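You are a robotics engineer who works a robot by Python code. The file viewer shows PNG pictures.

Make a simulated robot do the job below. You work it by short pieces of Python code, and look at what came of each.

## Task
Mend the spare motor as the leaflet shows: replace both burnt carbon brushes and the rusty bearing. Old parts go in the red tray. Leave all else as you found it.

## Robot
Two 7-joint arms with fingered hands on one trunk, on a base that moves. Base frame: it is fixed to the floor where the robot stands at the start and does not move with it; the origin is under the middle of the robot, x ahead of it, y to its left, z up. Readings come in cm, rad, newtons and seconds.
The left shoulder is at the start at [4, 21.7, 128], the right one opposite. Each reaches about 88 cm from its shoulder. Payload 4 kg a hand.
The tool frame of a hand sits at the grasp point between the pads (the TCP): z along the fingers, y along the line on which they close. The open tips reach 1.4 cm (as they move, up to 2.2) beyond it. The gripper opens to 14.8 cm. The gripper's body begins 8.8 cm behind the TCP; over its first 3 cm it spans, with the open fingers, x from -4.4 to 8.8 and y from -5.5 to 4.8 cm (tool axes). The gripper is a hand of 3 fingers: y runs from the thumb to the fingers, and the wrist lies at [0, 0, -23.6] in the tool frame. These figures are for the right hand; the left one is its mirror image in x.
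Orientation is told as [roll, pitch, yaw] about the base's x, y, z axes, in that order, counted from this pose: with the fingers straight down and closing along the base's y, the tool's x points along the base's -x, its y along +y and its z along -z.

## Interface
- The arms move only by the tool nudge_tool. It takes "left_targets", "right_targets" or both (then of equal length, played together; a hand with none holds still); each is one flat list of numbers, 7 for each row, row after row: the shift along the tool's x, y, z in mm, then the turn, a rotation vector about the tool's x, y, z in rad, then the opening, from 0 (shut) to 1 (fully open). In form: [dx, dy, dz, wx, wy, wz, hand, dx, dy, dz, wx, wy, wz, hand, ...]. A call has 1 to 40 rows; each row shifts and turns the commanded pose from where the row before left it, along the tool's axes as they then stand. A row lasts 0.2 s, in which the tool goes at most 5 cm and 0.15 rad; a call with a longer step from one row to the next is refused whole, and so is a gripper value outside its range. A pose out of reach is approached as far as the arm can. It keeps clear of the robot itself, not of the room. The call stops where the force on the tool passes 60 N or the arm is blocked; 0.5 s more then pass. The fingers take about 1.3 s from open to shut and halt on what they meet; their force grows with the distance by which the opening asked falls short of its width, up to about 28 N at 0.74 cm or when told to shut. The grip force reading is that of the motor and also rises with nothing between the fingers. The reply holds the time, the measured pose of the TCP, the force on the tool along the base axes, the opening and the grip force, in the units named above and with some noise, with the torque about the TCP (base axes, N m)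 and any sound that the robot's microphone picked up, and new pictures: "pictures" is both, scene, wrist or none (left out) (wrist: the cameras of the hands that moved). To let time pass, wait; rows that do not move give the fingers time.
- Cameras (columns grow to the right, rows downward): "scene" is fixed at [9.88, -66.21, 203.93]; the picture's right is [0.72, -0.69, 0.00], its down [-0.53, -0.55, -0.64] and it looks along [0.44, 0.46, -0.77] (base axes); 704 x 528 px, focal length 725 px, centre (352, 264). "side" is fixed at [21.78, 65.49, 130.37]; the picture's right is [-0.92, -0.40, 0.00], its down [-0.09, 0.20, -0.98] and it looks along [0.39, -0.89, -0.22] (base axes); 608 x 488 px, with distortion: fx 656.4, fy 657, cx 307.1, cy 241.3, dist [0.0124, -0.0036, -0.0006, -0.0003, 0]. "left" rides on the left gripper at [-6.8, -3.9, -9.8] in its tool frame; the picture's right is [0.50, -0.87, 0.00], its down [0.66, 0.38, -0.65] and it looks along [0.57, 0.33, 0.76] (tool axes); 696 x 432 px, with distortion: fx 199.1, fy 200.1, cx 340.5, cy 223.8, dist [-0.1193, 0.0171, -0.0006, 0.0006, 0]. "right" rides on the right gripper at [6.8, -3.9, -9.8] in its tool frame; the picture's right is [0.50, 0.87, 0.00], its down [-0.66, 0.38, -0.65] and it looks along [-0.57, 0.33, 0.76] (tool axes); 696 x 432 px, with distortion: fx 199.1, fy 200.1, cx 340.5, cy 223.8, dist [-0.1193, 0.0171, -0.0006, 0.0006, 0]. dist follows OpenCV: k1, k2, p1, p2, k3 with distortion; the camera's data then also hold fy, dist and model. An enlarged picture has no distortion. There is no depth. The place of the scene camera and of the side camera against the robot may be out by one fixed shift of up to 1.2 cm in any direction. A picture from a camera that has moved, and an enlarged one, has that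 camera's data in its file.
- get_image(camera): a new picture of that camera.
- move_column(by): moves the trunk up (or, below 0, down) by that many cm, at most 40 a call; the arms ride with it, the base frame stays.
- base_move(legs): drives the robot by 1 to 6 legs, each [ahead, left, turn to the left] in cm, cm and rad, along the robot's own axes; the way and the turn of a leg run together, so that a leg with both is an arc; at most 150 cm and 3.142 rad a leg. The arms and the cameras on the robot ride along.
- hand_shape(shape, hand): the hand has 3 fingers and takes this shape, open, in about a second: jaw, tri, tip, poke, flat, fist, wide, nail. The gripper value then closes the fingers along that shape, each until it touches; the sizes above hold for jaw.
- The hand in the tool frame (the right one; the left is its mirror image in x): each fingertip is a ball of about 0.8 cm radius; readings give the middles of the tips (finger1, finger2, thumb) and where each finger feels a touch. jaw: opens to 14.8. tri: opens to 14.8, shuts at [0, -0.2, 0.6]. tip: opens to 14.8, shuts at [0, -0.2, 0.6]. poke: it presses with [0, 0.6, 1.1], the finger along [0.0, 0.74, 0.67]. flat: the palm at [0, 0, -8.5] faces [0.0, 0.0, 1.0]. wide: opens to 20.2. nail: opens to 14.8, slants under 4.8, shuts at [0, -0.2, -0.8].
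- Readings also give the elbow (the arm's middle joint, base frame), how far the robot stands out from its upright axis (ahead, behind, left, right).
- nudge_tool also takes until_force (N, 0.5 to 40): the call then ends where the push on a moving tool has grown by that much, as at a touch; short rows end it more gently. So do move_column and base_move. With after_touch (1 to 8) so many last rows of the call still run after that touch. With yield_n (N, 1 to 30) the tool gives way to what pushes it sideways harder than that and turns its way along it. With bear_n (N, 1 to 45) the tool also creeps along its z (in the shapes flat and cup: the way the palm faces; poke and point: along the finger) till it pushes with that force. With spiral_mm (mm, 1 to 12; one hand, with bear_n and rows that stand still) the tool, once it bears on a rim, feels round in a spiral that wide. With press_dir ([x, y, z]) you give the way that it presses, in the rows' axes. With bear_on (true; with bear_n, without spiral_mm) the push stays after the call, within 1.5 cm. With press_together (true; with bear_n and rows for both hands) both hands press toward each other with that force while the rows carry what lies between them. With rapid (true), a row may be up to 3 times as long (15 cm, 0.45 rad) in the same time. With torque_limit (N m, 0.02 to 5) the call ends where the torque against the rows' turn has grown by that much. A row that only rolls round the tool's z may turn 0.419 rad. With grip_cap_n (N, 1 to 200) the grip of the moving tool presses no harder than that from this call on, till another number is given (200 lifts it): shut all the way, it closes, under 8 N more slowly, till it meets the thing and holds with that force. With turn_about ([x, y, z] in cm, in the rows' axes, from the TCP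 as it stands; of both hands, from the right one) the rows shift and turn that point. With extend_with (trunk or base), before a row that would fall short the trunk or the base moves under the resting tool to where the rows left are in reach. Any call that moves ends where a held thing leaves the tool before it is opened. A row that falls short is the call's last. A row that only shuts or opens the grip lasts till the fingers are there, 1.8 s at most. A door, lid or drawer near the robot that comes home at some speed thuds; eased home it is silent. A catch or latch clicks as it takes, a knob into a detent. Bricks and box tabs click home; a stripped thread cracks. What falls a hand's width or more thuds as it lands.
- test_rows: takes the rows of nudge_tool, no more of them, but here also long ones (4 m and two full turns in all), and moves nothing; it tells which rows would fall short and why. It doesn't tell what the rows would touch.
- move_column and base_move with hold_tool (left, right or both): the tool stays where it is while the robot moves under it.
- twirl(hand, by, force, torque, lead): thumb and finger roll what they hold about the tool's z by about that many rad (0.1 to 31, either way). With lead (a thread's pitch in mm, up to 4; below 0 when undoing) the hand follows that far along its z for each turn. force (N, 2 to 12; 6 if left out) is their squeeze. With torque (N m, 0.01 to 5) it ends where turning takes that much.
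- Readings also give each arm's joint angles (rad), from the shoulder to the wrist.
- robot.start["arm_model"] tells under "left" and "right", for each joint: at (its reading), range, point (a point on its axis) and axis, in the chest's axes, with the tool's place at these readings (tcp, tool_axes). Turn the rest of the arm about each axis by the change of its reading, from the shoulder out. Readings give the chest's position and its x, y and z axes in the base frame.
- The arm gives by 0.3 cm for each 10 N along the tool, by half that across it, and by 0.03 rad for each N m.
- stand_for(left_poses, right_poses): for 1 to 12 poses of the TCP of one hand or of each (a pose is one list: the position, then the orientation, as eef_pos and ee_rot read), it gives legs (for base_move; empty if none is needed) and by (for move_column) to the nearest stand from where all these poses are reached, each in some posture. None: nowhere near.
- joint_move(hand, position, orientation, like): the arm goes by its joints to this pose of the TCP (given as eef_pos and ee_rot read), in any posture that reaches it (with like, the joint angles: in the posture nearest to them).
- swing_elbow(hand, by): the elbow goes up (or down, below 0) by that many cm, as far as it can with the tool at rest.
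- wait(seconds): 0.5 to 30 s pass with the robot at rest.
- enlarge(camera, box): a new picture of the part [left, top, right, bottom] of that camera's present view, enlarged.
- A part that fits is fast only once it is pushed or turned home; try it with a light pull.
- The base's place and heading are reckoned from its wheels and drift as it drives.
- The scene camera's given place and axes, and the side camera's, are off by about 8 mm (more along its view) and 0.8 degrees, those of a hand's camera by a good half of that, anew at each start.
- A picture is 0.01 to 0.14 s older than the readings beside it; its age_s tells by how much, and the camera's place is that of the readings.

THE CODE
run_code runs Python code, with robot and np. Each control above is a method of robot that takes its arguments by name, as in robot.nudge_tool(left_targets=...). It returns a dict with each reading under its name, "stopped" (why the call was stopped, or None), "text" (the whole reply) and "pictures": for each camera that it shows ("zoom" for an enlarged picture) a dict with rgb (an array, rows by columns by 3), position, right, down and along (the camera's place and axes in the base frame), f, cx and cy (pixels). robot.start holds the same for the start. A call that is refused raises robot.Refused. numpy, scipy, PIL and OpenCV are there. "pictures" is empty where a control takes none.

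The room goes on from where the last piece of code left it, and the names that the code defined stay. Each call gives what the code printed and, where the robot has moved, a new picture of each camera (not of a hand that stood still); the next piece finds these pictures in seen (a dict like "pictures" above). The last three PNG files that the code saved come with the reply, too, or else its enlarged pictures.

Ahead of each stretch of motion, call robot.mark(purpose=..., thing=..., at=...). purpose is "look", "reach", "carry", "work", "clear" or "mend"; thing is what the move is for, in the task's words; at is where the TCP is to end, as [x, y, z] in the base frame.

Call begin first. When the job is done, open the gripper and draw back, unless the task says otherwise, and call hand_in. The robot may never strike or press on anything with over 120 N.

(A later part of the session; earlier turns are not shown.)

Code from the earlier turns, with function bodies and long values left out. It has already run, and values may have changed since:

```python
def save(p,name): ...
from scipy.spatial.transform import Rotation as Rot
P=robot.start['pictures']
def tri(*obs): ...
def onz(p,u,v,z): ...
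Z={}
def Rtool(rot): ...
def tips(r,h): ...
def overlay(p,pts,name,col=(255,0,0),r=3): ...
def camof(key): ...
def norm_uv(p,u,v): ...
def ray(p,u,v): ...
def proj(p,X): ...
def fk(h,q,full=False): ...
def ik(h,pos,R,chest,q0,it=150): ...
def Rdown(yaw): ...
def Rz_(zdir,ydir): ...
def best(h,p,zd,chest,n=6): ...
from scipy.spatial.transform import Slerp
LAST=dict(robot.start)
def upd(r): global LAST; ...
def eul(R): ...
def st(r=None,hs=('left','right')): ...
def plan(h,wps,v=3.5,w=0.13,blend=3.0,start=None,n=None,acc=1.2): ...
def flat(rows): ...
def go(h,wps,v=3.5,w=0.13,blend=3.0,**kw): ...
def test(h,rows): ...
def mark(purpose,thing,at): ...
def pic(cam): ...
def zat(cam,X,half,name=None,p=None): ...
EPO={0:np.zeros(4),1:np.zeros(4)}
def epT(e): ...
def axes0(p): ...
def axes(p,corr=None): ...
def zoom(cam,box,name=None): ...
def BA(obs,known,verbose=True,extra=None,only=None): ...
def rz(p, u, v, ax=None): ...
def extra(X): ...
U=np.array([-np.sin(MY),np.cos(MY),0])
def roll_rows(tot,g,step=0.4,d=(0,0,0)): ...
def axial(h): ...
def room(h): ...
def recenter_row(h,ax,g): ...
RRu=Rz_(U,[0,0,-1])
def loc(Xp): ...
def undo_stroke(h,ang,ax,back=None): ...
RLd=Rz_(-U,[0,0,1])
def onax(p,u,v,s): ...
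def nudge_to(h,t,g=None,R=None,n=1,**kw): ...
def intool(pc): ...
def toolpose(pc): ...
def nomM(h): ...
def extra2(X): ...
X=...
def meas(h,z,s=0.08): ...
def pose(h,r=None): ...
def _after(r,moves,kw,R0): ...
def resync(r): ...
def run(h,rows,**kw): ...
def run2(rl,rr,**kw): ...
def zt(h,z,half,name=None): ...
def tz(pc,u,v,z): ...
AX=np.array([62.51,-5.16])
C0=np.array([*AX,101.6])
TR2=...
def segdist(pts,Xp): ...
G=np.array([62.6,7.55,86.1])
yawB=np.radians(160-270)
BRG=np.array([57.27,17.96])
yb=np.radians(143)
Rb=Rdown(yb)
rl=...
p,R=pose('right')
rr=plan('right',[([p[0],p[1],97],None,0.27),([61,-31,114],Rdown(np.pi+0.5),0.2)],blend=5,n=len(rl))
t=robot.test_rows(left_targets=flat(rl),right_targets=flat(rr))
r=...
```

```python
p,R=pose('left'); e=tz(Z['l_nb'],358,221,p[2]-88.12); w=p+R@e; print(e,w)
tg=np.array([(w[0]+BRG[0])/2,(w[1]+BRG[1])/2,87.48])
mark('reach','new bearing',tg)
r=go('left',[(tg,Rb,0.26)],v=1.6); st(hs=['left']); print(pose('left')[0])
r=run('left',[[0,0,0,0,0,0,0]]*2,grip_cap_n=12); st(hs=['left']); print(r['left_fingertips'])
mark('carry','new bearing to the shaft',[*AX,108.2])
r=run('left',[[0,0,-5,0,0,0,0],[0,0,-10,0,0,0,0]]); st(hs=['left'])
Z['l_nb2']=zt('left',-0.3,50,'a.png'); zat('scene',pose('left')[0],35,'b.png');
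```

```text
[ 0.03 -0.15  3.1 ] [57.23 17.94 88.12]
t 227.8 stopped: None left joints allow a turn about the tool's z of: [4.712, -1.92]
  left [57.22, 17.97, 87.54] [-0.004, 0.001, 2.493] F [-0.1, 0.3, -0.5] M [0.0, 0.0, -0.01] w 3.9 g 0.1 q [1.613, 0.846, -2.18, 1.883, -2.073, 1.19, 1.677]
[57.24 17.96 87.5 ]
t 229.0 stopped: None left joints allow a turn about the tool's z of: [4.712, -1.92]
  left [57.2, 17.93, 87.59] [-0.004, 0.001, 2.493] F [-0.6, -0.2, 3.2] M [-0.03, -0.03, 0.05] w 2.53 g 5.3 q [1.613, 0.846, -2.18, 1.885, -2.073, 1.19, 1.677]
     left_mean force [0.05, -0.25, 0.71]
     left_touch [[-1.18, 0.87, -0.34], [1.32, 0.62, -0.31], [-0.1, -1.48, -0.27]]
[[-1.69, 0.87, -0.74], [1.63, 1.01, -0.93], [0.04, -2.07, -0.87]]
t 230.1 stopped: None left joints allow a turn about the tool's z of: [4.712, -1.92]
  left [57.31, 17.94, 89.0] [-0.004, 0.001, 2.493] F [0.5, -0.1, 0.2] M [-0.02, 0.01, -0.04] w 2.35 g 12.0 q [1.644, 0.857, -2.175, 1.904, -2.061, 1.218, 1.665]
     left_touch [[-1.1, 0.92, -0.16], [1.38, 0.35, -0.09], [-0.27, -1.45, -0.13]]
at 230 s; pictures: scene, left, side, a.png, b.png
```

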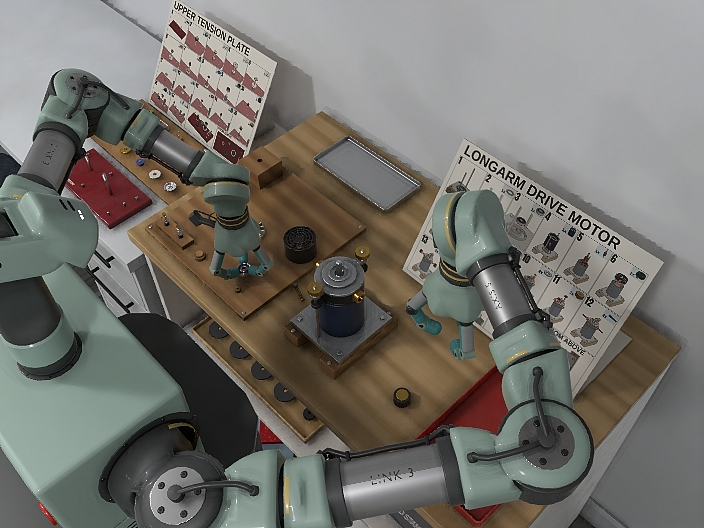

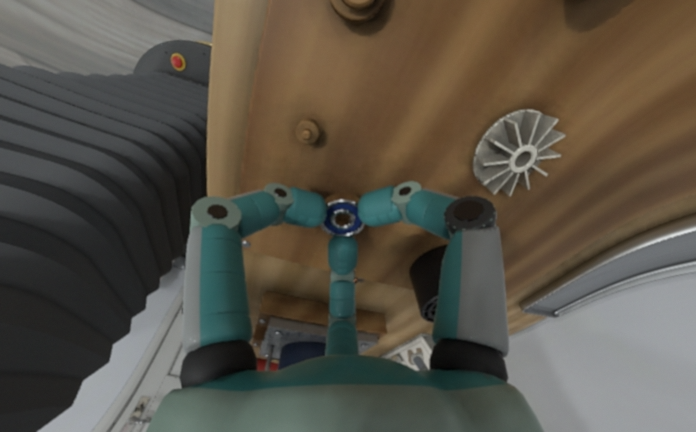

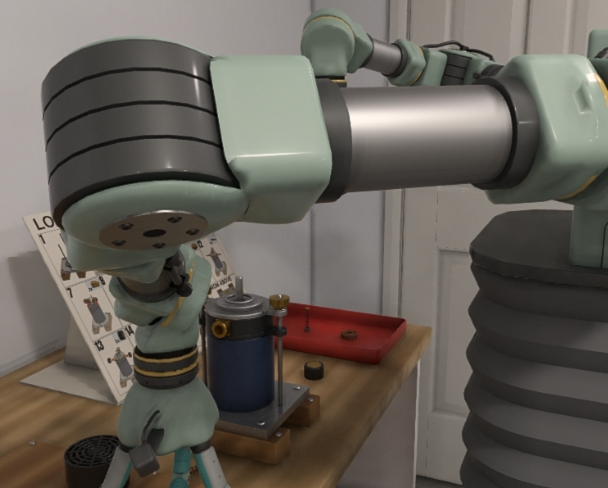

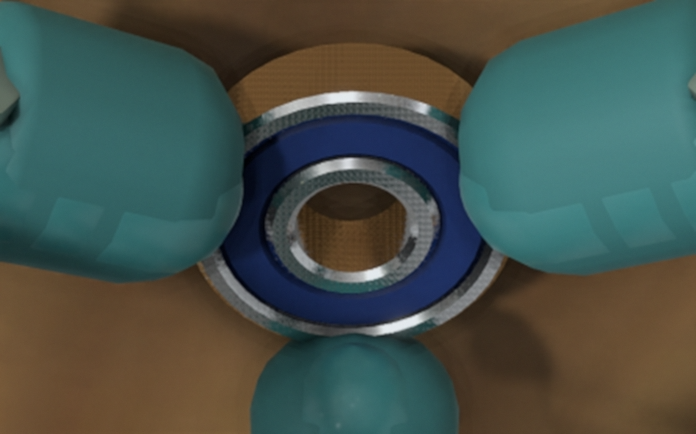

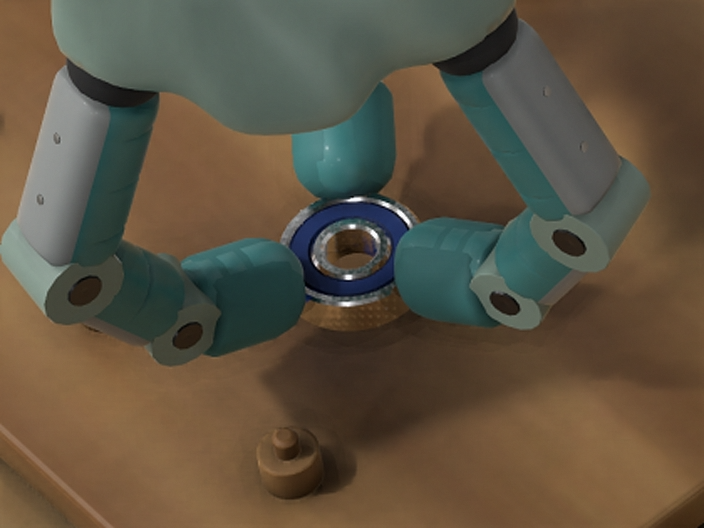

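```python
print(tz(Z['l_nb2'],353,226,-0.4))
r=run('left',[[0,0,0,0,0,0,0]]*6,grip_cap_n=7); st(hs=['left'])
Z['l_nb3']=zt('left',-0.3,50,'a.png')
```

```text
[ 0.05 -0.04 -0.4 ]
t 231.4 stopped: None left joints allow a turn about the tool's z of: [4.712, -1.92]
  left [57.32, 17.96, 88.99] [-0.004, 0.001, 2.493] F [0.4, 0.2, 0.3] M [-0.01, 0.01, 0.01] w 2.35 g 7.3 q [1.644, 0.857, -2.176, 1.904, -2.061, 1.22, 1.665]
     left_mean force [0.03, -0.04, -0.29]
     left_touch [[-1.09, 0.94, -0.03], [1.37, 0.4, -0.09], [-0.34, -1.56, -0.1]]
at 231 s; pictures: scene, side, a.png
```

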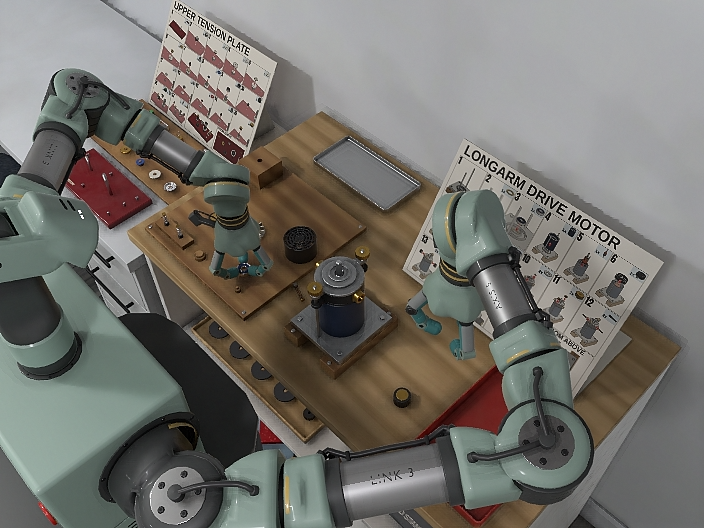

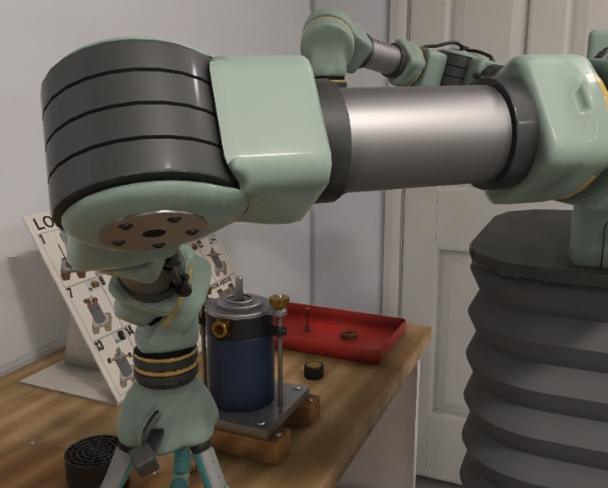

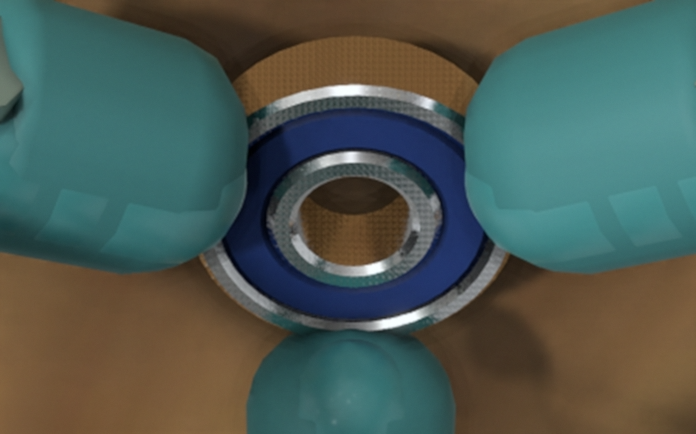

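```python
print(onz(Z['sc_seat'],338,189,107.0))
p,R=pose('left')
r=go('left',[([p[0],p[1]-0.5,101],None,None),([59.5,9,111.5],None,None),([*AX,111.5],Rdown(np.pi),None),([*AX,110.4],None,None)],v=3.0,blend=4); st(hs=['left'])
Z['l_nb4']=zt('left',1.5,50,'a.png'); print(pose('left')[0]); Z['si_nb']=zat('side',[*AX,108],35,'b.png'); Z['sc_nb']=zat('scene',[*AX,108],30,'c.png')
```

```text
[ 62.59  -5.08 107.  ]
t 236.0 stopped: None left joints allow a turn about the tool's z of: [5.236, -0.698]
  left [62.58, -4.86, 110.42] [0.007, -0.002, 3.138] F [0.8, 0.6, -0.1] M [-0.01, -0.05, -0.03] w 2.27 g 6.6 q [1.92, 0.326, -1.883, 1.663, -1.735, 1.611, 2.339]
     left_touch [[-1.18, 0.78, -0.09], [1.38, 0.28, -0.11], [-0.15, -1.6, -0.05]]
[ 62.55  -4.91 110.4 ]
at 236 s; pictures: scene, left, side, a.png, b.png, c.png
```

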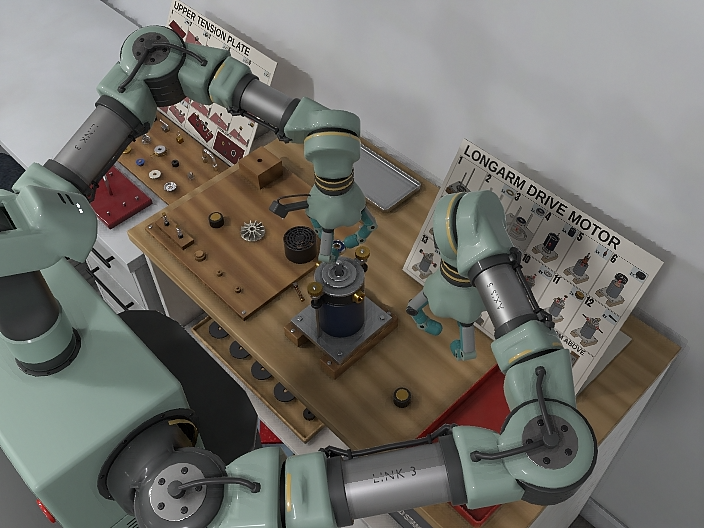

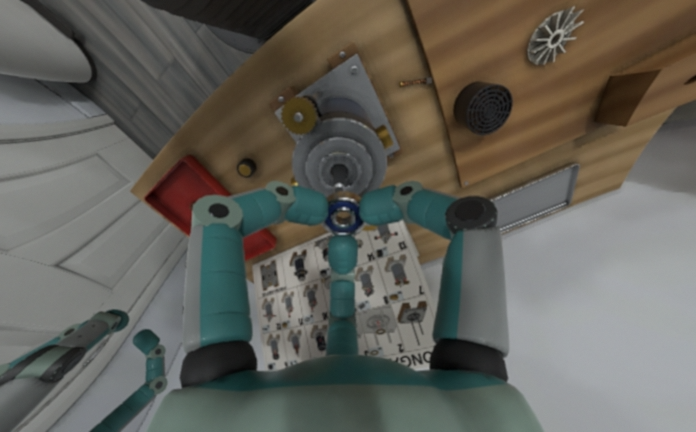

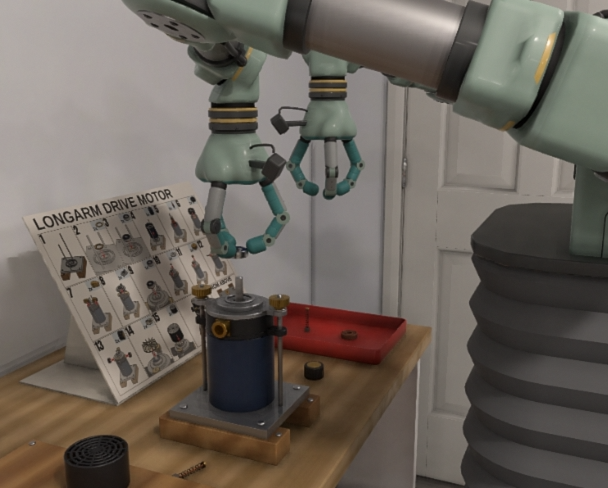

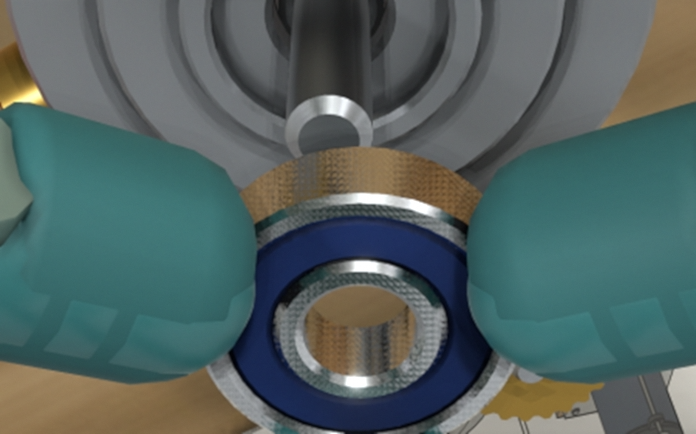

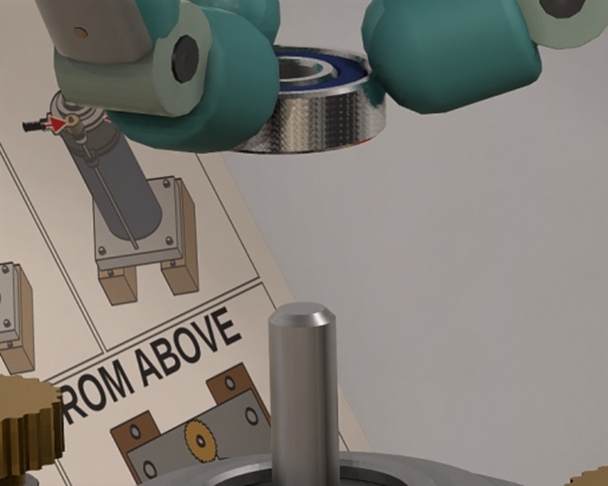

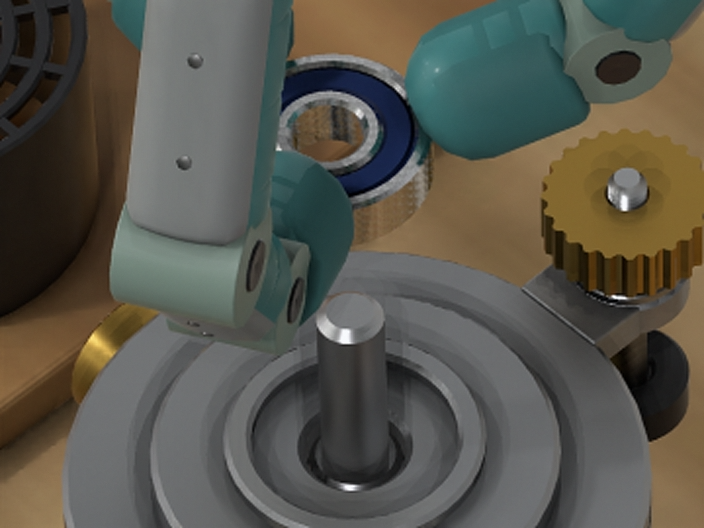

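```python
a,b,c=Z['l_nb4'],Z['si_nb'],Z['sc_nb']
B1=tri((a,360,328),(b,287,70),(c,329,131)); S_=tri((a,329,139),(b,303,310),(c,351,312)); print(B1,S_,S_[0]-B1[0])
print(tri((b,287,70),(c,329,131)),tri((b,303,310),(c,351,312)))
p,R=pose('left'); print(R@(tz(a,329,139,p[2]-107.0)-tz(a,360,328,-0.3)), p)
```

```text
(array([ 62.54,  -4.82, 110.68]), [0.05, 0.07, 0.03]) (array([ 62.55,  -5.17, 106.97]), [0.05, 0.04, 0.02]) [ 0.01 -0.35 -3.71]
(array([ 62.53,  -4.84, 110.68]), [0.04, 0.04]) (array([ 62.52,  -5.16, 106.97]), [0.02, 0.02])
[ 0.02 -0.4  -3.7 ] [ 62.55  -4.91 110.4 ]
at 236 s; pictures: none, as the robot has not moved
```

```python
p,R=pose('left')
r=go('left',[(p+[0.01,-0.36,-1.2],None,None),(p+[0.01,-0.36,-2.5],None,None)],v=1.2,blend=0.5); st(hs=['left']); print(pose('left')[0])
a=zt('left',0,50,'a.png'); b=zat('side',[*AX,107.5],30,'b.png'); c=zat('scene',[*AX,107.5],30,'c.png')
print(proj(b,S_[0]),proj(b,S_[0]+[0,0,1.2]),proj(c,S_[0]+[0,0,1.2]))
```

```text
t 237.2 stopped: None left joints allow a turn about the tool's z of: [5.236, -0.698]
  left [62.72, -5.32, 107.79] [0.007, -0.002, 3.138] F [0.3, 0.5, -0.3] M [0.03, 0.0, 0.0] w 2.27 g 6.8 q [1.873, 0.316, -1.895, 1.669, -1.765, 1.573, 2.375]
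     left_touch [[-1.1, 0.8, -0.1], [1.38, 0.27, -0.15], [-0.12, -1.63, -0.11]]
[ 62.62  -5.29 107.86]
[[300.18 278.84]] [[297.79 186.89]] [[349.96 235.77]]
at 237 s; pictures: scene, left, side, a.png, b.png, c.png
```

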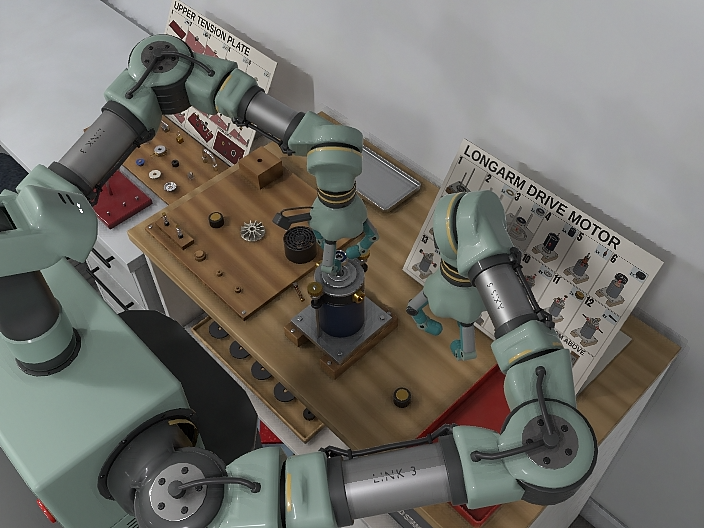

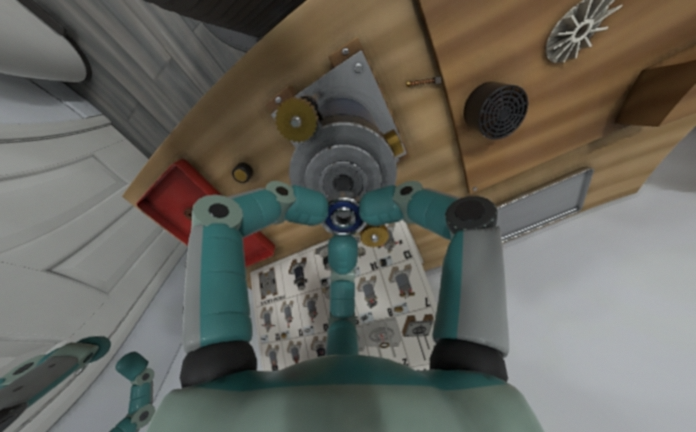

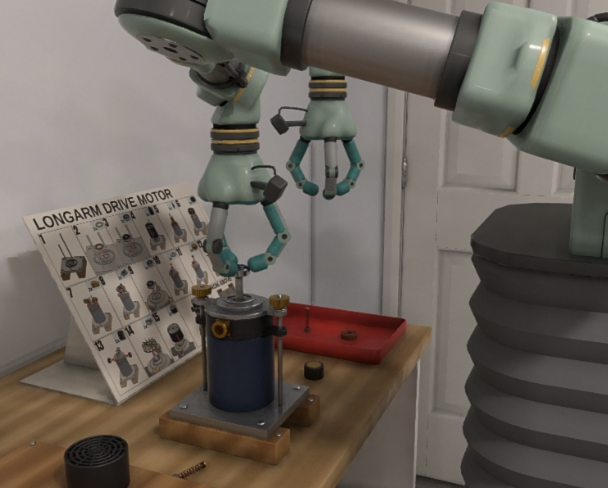

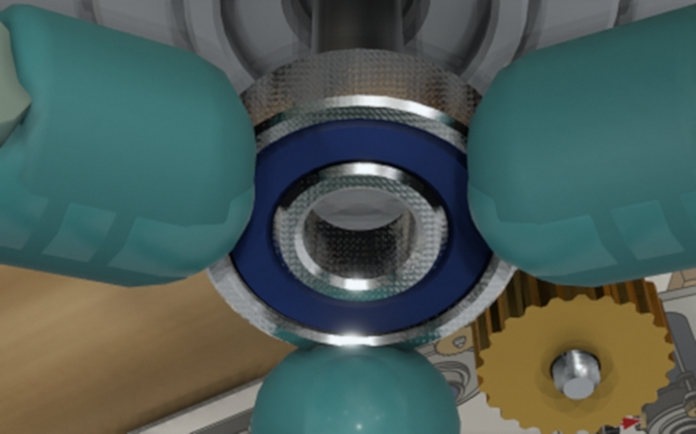

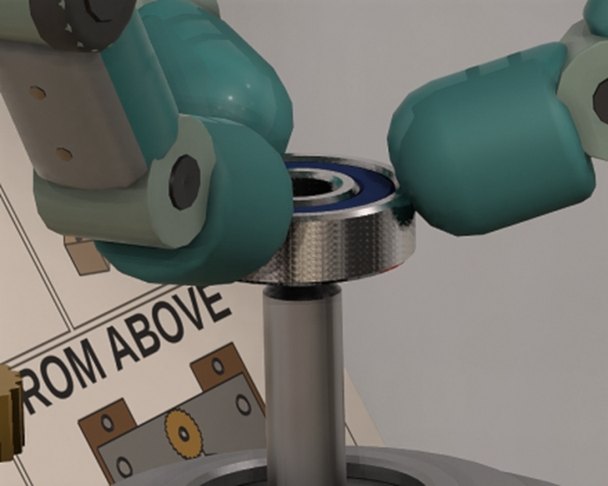

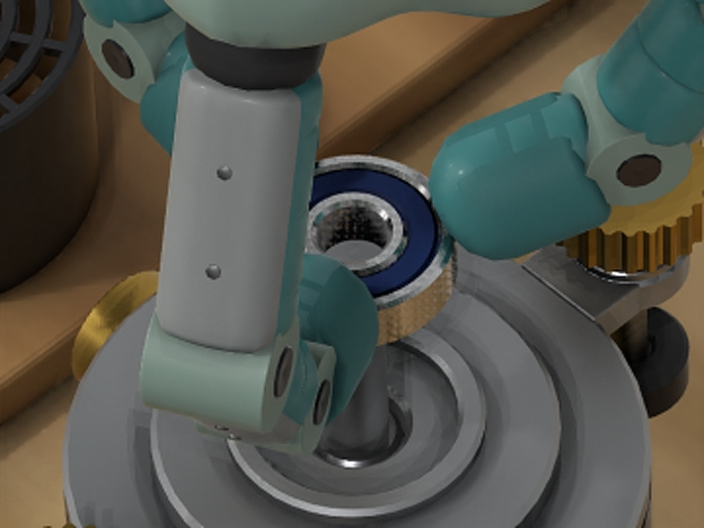

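```python
mark('work','new bearing: slide onto the shaft and into its seat',[*AX,104.3])
r=run('left',[[0.4,0,2,0,0,0,0]]+[[0,0,2,0,0,0,0]]*4+[[0,0,3,0,0,0,0]]*6+[[0,0,1.5,0,0,0,0]]*10,until_force=4); st(hs=['left']); print(pose('left')[0])
a=zt('left',0,50,'a.png'); b=zat('side',[*AX,105],30,'b.png'); c=zat('scene',[*AX,105],30,'c.png')
```

```text
t 241.5 stopped: stopped in row 19 (left hand): the force on the tool changed by as much as was asked; the commanded pose now lies on the row's line, as far along as the tool got left joints allow a turn about the tool's z of: [5.411, -1.047] stopped in row 19 (left hand): the force on the tool changed by as much as was asked; the commanded pose now lies on the row's line, as far along as the tool got
  left [62.73, -5.21, 104.41] [0.005, -0.004, 3.138] F [-2.4, 0.4, 1.2] M [0.01, 0.02, -0.01] w 2.37 g 7.3 q [1.808, 0.312, -1.915, 1.67, -1.808, 1.524, 2.412]
     left_touch [[-1.22, 0.7, -0.12], [1.24, 0.58, -0.25], [0.12, -1.52, -0.26]]
[ 62.73  -5.21 104.41]
at 241 s; pictures: scene, left, side, a.png, b.png, c.png
```

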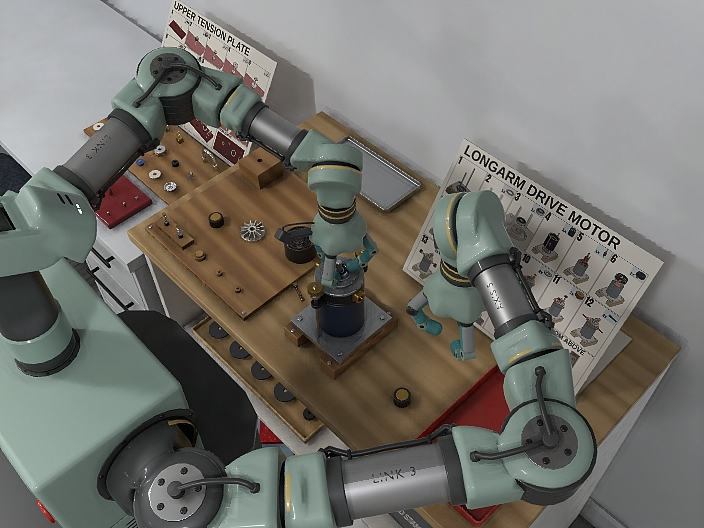

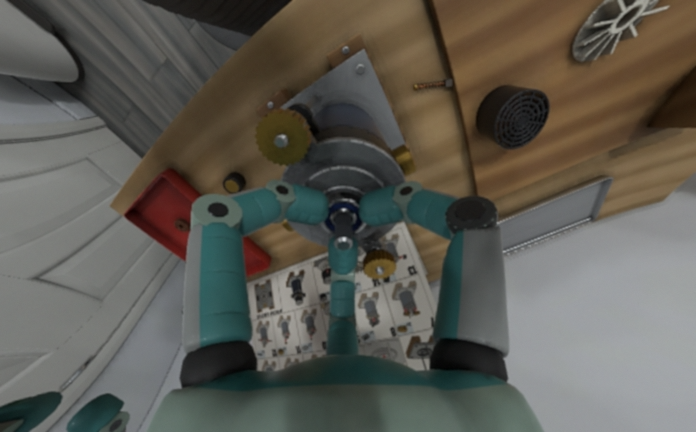

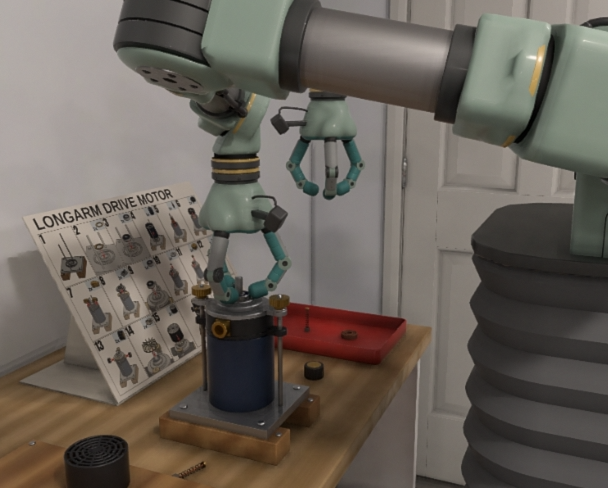

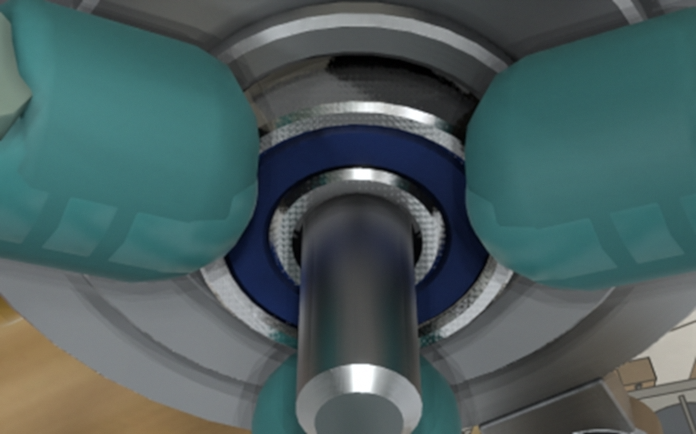

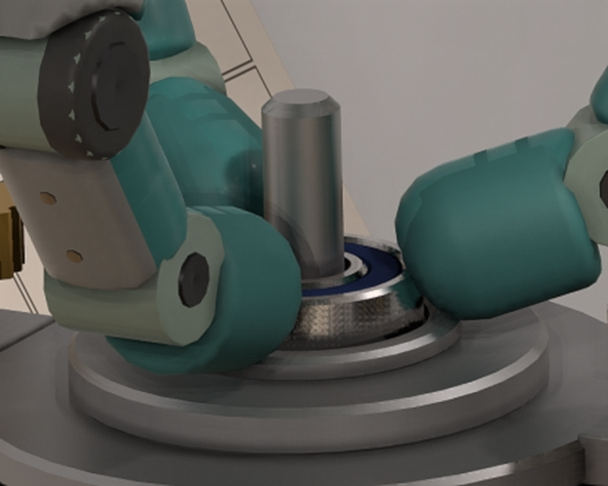

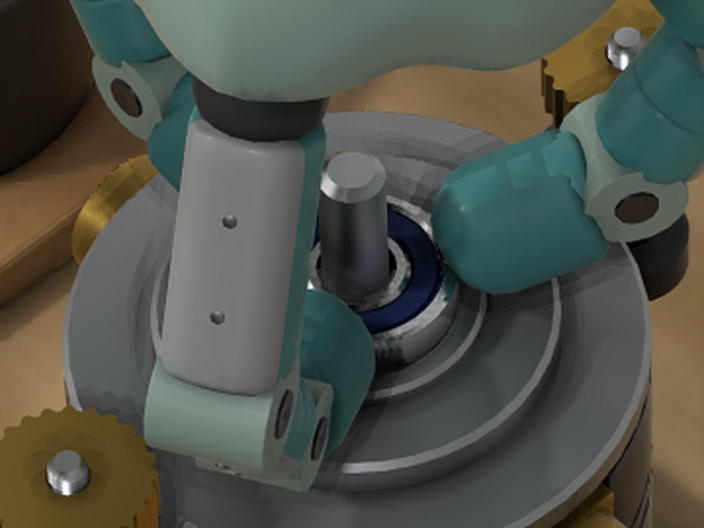

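```python
r=run('left',[[-0.7,0,0,0,0,0,0]]+[[0,0,0,0,0,0,0]]*7,bear_n=10,grip_cap_n=14); st(hs=['left']); print(pose('left')[0])
b=zat('side',[*AX,105],30,'b.png')
mark('clear','new bearing',[*AX,108])
r=run('left',[[0,0,-3,0,0,0,0],[0,0,0,0,0,0,0.28]]); st(hs=['left'])
s1=zoom('side',[190,262,290,342]); c1=zoom('scene',[295,238,385,306])
save(np.hstack([Z['si_f']['rgb'],s1['rgb']]),'a.png'); save(np.hstack([Z['sc_g']['rgb'],c1['rgb']]),'c.png')
```

```text
t 243.3 stopped: None left joints allow a turn about the tool's z of: [5.411, -1.047]
  left [62.72, -5.22, 104.38] [0.005, 0.004, 3.138] F [0.1, 1.9, 9.5] M [0.08, -0.03, -0.02] w 2.36 g 14.3 q [1.808, 0.314, -1.915, 1.676, -1.815, 1.52, 2.419]
     left_mean force [-0.67, 1.36, 9.48]
     left_touch [[-1.24, 0.61, -0.21], [1.27, 0.63, -0.1], [0.24, -1.55, -0.18]]
[ 62.72  -5.22 104.38]
t 244.8 stopped: None left joints allow a turn about the tool's z of: [5.411, -1.047]
  left [62.55, -5.15, 104.11] [0.006, -0.002, 3.138] F [-0.7, -0.3, -0.2] M [0.02, 0.02, 0.03] w 4.09 g 0.1 q [1.805, 0.314, -1.915, 1.679, -1.815, 1.518, 2.423]
at 245 s; pictures: scene, left, side, b.png, a.png, c.png
```

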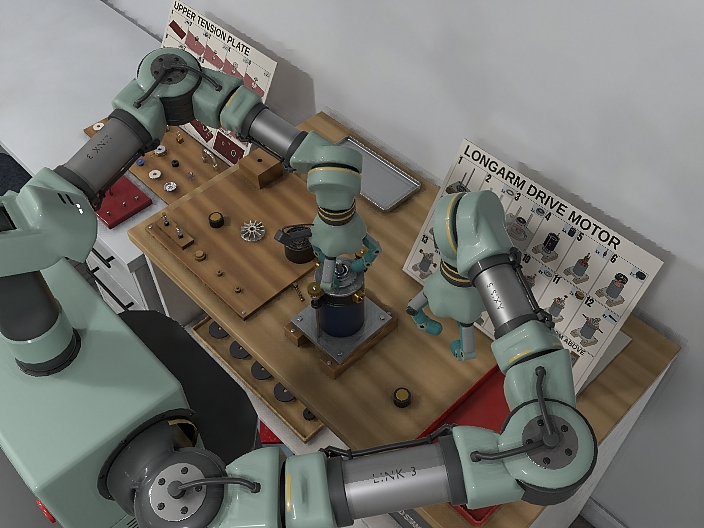

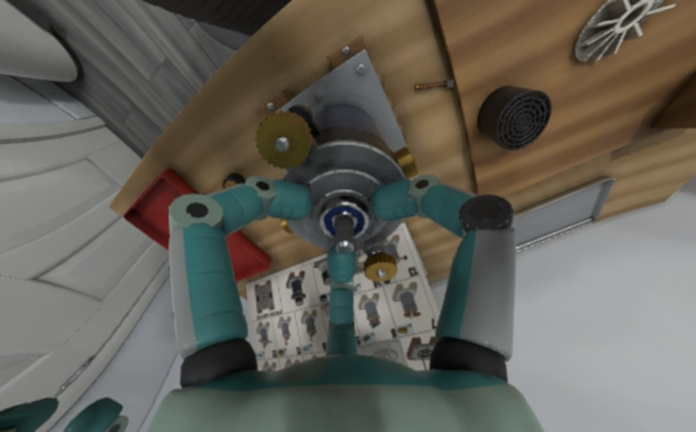

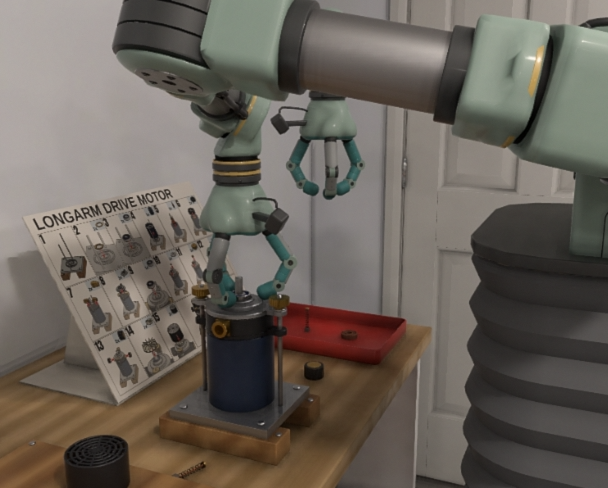

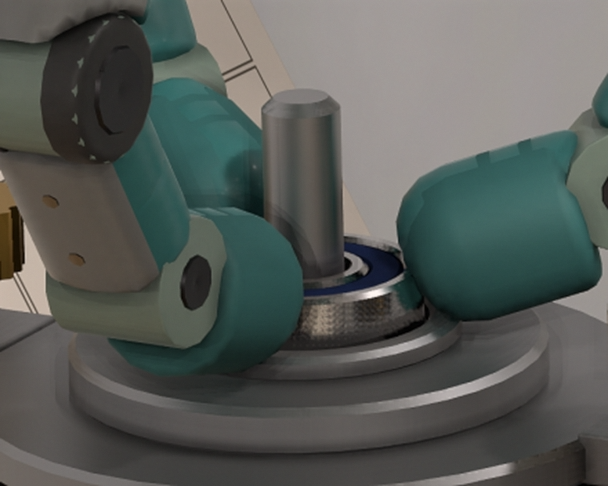

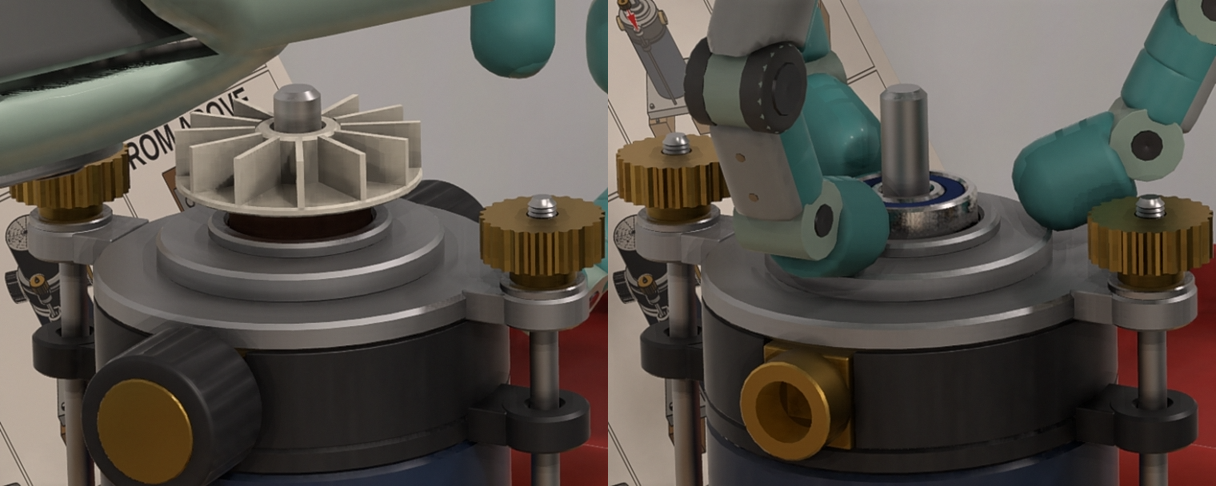

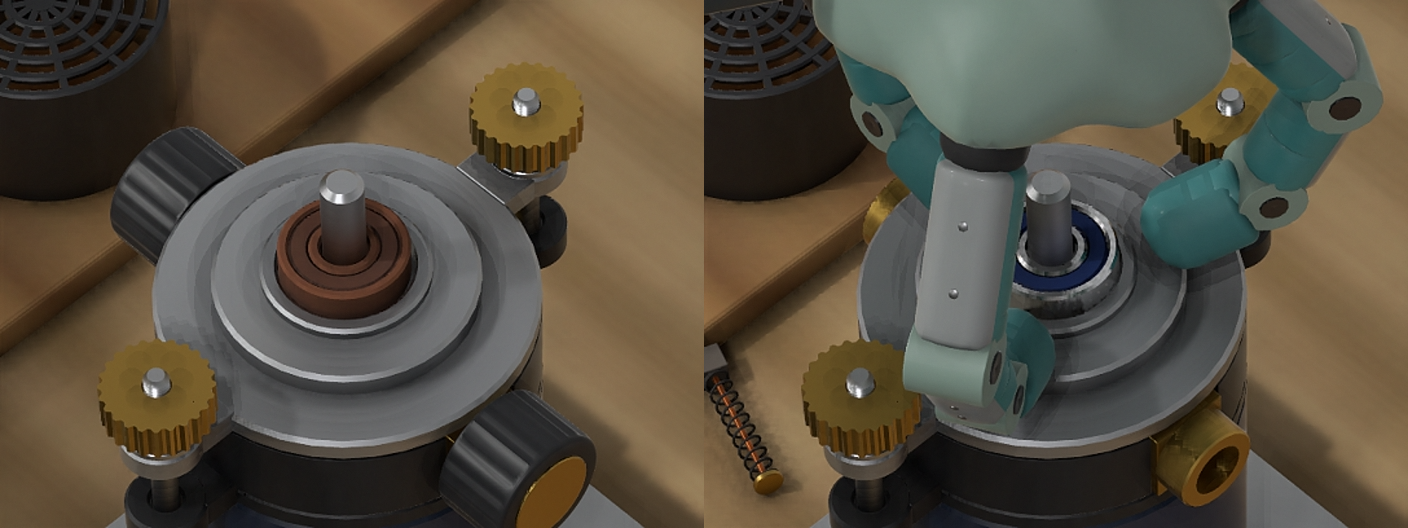

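```python
tests=[('right','fallen',G,Rdown(yawB)),('right','tray',[57,-38,90],Rdown(yawB)),('right','newbrush',[53.6,34.75,90.6],Rdown(np.pi)),('right','newbrush hi',[53.6,34.75,100],Rdown(np.pi)),
('right','preinsert',C0-11.5*U,RRu),('right','insert',C0-5.4*U,RRu),('right','capR',[60,-23.6,87.7],Rdown(-2.47)),('right','fan',[65.7,26,88.6],Rdown(np.pi)),('right','cover',[69.6,15,90],Rdown(np.pi)),('right','top',[*AX,114],Rdown(np.pi)),
('left','newbrush',[53.5,39.75,90.6],Rdown(np.pi)),('left','insert',C0+5.4*U,RLd),('left','capL',[62,33.5,88.9],Rdown(np.pi)),('left','top',[*AX,114],Rdown(0)),('left','top2',[*AX,106],Rdown(0))]
for ch in ([15.6,15,128],[15.6,15,123]):
  print(ch)
  for h,n,p_,R_ in tests:
    q,e,er,pts=ik(h,p_,R_,ch,LAST[h+'_joint angles'],100); print(' ',h,n,q,round(e,2),'elbow',pts[3])
```

```text
[15.6, 15, 128]
  right fallen [ 1.41  0.34 -1.96  1.61 -2.13  1.35 -1.84] 0.0 elbow [ 53.84 -16.14 121.62]
  right tray [ 1.39  1.29 -1.82  1.51 -1.98  1.36 -2.94] 0.0 elbow [ 31.69 -40.92 125.04]
  right newbrush [ 1.41 -0.33 -1.87  1.26 -2.09  1.54 -0.4 ] 0.0 elbow [ 52.08   7.97 121.97]
  right newbrush hi [ 1.63 -0.32 -1.79  1.36 -1.94  1.61 -0.4 ] 0.0 elbow [ 52.84   7.45 129.42]
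  right preinsert [ 0.72  0.87 -0.79  0.85 -1.24  2.16 -2.61] 0.0 elbow [ 37.33 -33.13 110.55]
  right insert [ 0.6   0.83 -0.65  1.11 -1.16  1.88 -2.35] 0.0 elbow [ 35.65 -32.5  108.11]
  right capR [ 1.31  1.07 -1.76  1.7  -2.16  1.39 -1.96] 0.0 elbow [ 38.34 -37.29 122.41]
  right fan [ 1.38 -0.17 -1.86  1.03 -2.03  1.49 -0.78] 0.0 elbow [ 53.84   2.23 120.82]
  right cover [ 1.44  0.09 -1.86  1.19 -2.    1.47 -0.88] 0.0 elbow [ 55.26  -7.22 122.57]
  right top [ 1.94  0.71 -1.8   1.83 -1.88  1.84 -1.07] 0.0 elbow [ 46.85 -28.29 138.18]
  left newbrush [ 1.25  0.94 -1.65  2.13 -2.42  1.66  2.3 ] 0.0 elbow [ 41.74  64.34 120.3 ]
  left insert [ 0.74  0.31 -1.1   1.46 -1.02  0.72  1.44] 0.0 elbow [ 44.2   45.1  102.83]
  left capL [ 1.33  0.66 -1.74  1.77 -2.28  1.56  2.27] 0.0 elbow [ 48.71  56.75 120.44]
  left top [ 1.86 -0.38 -1.74  0.86 -1.78  1.87 -0.95] 0.47 elbow [ 50.54  20.3  137.22]
  left top2 [ 1.71 -0.38 -1.77  0.93 -1.86  1.75 -0.83] 0.0 elbow [ 51.68  20.48 132.08]
[15.6, 15, 123]
  right fallen [ 1.51  0.36 -1.93  1.68 -2.08  1.42 -1.85] 0.0 elbow [ 54.09 -16.94 120.09]
  right tray [ 1.54  1.33 -1.85  1.57 -2.01  1.5  -2.98] 0.0 elbow [ 30.57 -41.43 121.94]
  right newbrush [ 1.52 -0.32 -1.83  1.32 -2.02  1.58 -0.39] 0.0 elbow [ 52.7    7.66 120.93]
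  right newbrush hi [ 1.74 -0.31 -1.75  1.37 -1.85  1.65 -0.43] 0.0 elbow [ 52.54   7.25 128.33]
  right preinsert [ 0.71  0.94 -0.72  1.02 -1.16  2.06 -2.42] 0.0 elbow [ 35.94 -34.98 107.12]
  right insert [ 0.61  0.9  -0.62  1.25 -1.09  1.79 -2.19] 0.0 elbow [ 35.02 -34.16 104.89]
  right capR [ 1.42  1.11 -1.76  1.77 -2.14  1.51 -2.  ] 0.0 elbow [ 37.67 -38.05 119.83]
  right fan [ 1.49 -0.14 -1.85  1.11 -1.98  1.55 -0.77] 0.0 elbow [ 54.6    1.42 119.46]
  right cover [ 1.53  0.12 -1.85  1.25 -1.96  1.54 -0.89] 0.0 elbow [ 55.61  -7.99 121.07]
  right top [ 2.04  0.69 -1.8   1.77 -1.82  1.92 -1.15] 0.0 elbow [ 46.02 -27.67 136.27]
  left newbrush [ 1.38  0.96 -1.66  2.19 -2.33  1.73  2.29] 0.0 elbow [ 42.    64.84 118.51]
  left insert [ 0.84  0.35 -1.14  1.58 -1.02  0.62  1.62] 0.0 elbow [ 46.15  46.62 100.55]
  left capL [ 1.44  0.68 -1.74  1.84 -2.22  1.63  2.26] 0.0 elbow [ 48.94  57.39 118.74]
  left top [ 1.95 -0.38 -1.72  0.76 -1.76  1.98 -1.06] 1.84 elbow [ 49.58  20.3  135.05]
  left top2 [ 1.81 -0.38 -1.75  0.9  -1.8   1.82 -0.89] 0.02 elbow [ 51.02  20.31 130.39]
at 245 s; pictures: none, as the robot has not moved
```

```python
p=P['scene']
print('chair wheels',onz(p,80,325,3),onz(p,60,255,3),onz(p,0,290,3),'seat',onz(p,52,210,48),onz(p,30,240,48))
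print('drawer unit corner',onz(p,130,265,86),onz(p,188,410,0),'handle',onz(p,110,262,80))
print('table leg',onz(p,200,412,0), 'shelf front',onz(p,305,440,60), 'base front', onz(pic('scene'),255,420,25))
mark('clear','new bearing',[55,14,113])
p_,R=pose('left')
r=go('left',[([p_[0],p_[1],110.5],None,0.27),([55,13,112],None,0.12)],blend=3); st(hs=['left'])
c1=zoom('scene',[295,238,385,306]); save(np.hstack([Z['sc_g']['rgb'],c1['rgb']]),'c.png')
```

```text
chair wheels [ 38.77 100.9    3.  ] [ 49.55 133.47   3.  ] [ 26.36 133.77   3.  ] seat [ 47.84 106.09  48.  ] [37.36 99.74 48.  ]
drawer unit corner [42.31 37.92 86.  ] [46.72 51.16  0.  ] handle [41.27 47.08 80.  ]
table leg [48.99 47.98  0.  ] shelf front [49.59 -6.51 60.  ] base front [53.45 21.68 25.  ]
t 248.1 stopped: None left joints allow a turn about the tool's z of: [5.236, -0.873]
  left [55.01, 12.71, 112.28] [0.006, -0.002, 3.138] F [0.0, -0.5, -0.7] M [-0.03, -0.03, -0.04] w 1.73 g 0.0 q [2.087, 0.841, -1.984, 2.087, -1.785, 1.667, 2.215]
at 248 s; pictures: scene, left, side, c.png
```

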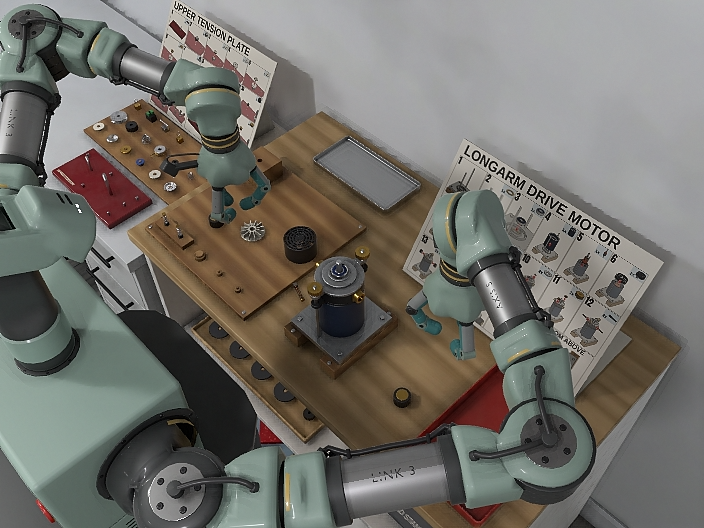

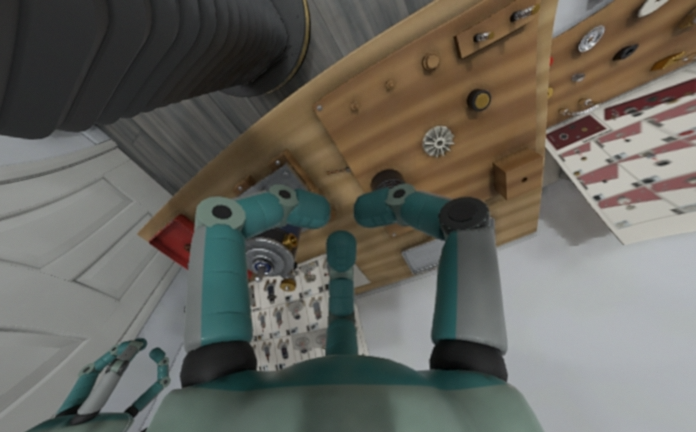

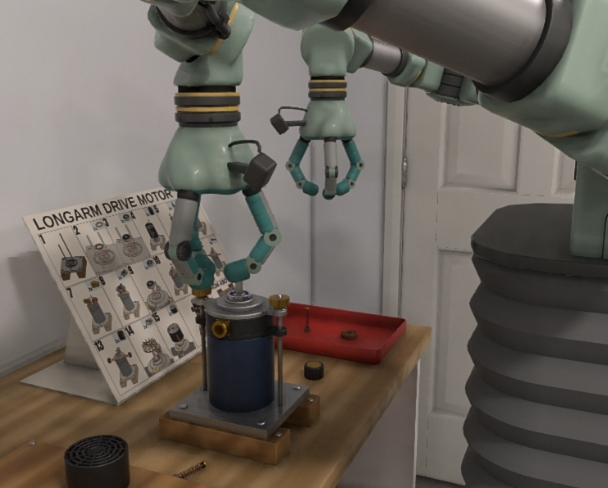

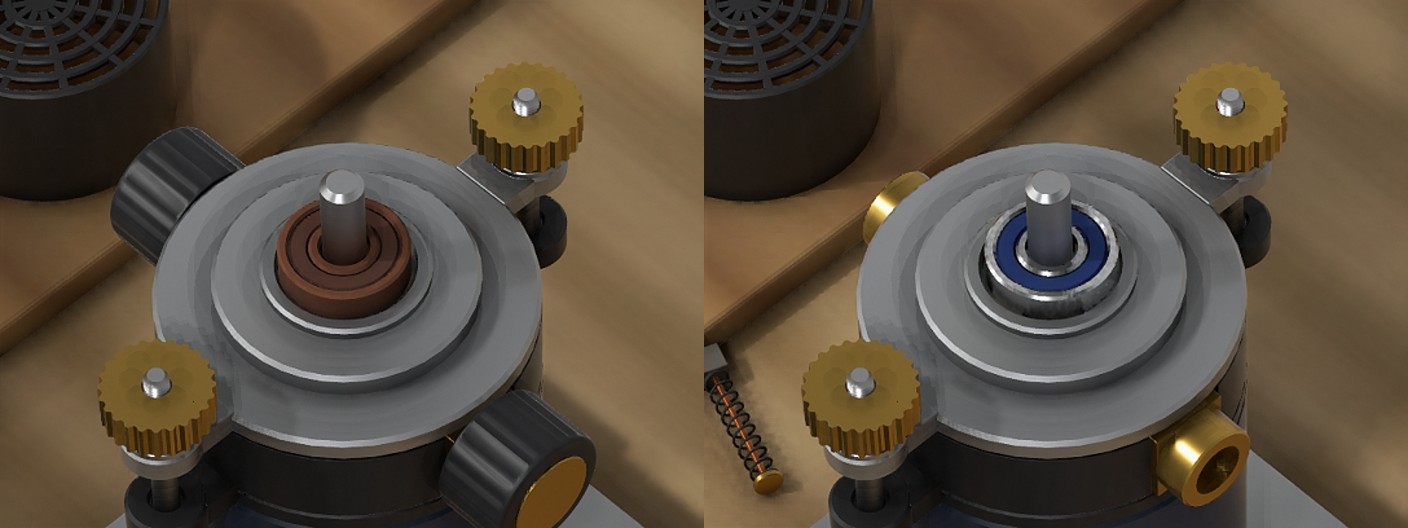

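```python
mark('reach','fallen burnt brush and new brushes',[62.6,-6,114])
r=upd(robot.base_move(legs=[[1.5,25,0]])); resync(r); st(); print(r['robot x, y, heading'],r['chest position'])
EP=2; EPO[2]=np.zeros(4); EPO[1]=np.zeros(4)
Z['l_4b']=zat('left',[54,30,88],100,'a.png'); Z['r_4m']=zat('right',[62.5,-3,98],100,'b.png')
overlay(Z['l_4b'],[X[k] for k in ('brL','brR','peg3','peg2','peg1','bNL','bNR')],'a.png'); overlay(Z['r_4m'],[X[k] for k in ('shaft','rodF','rodN','plFL','plFR','plNL','plNR','wNL','wNR','wFR','wFL','bNR')],'b.png')
```

```text
t 250.9 stopped: None
  left [56.54, 37.62, 112.29] [0.003, -0.002, -3.137] F [0.1, 0.7, 1.0] M [0.0, 0.0, -0.03] w 1.73 g 0.1 q [2.087, 0.84, -1.986, 2.086, -1.787, 1.669, 2.22]
  right [62.67, -6.26, 113.93] [0.001, 0.0, -2.644] F [-0.1, 0.3, -0.4] M [0.01, 0.01, 0.0] w 3.04 g 0.1 q [1.717, 0.733, -1.464, 1.826, -2.169, 2.162, -1.71]
[14.71, 14.83, 0.001] [15.22, 14.62, 127.88]
at 251 s; pictures: scene, right, left, side, a.png, b.png
```

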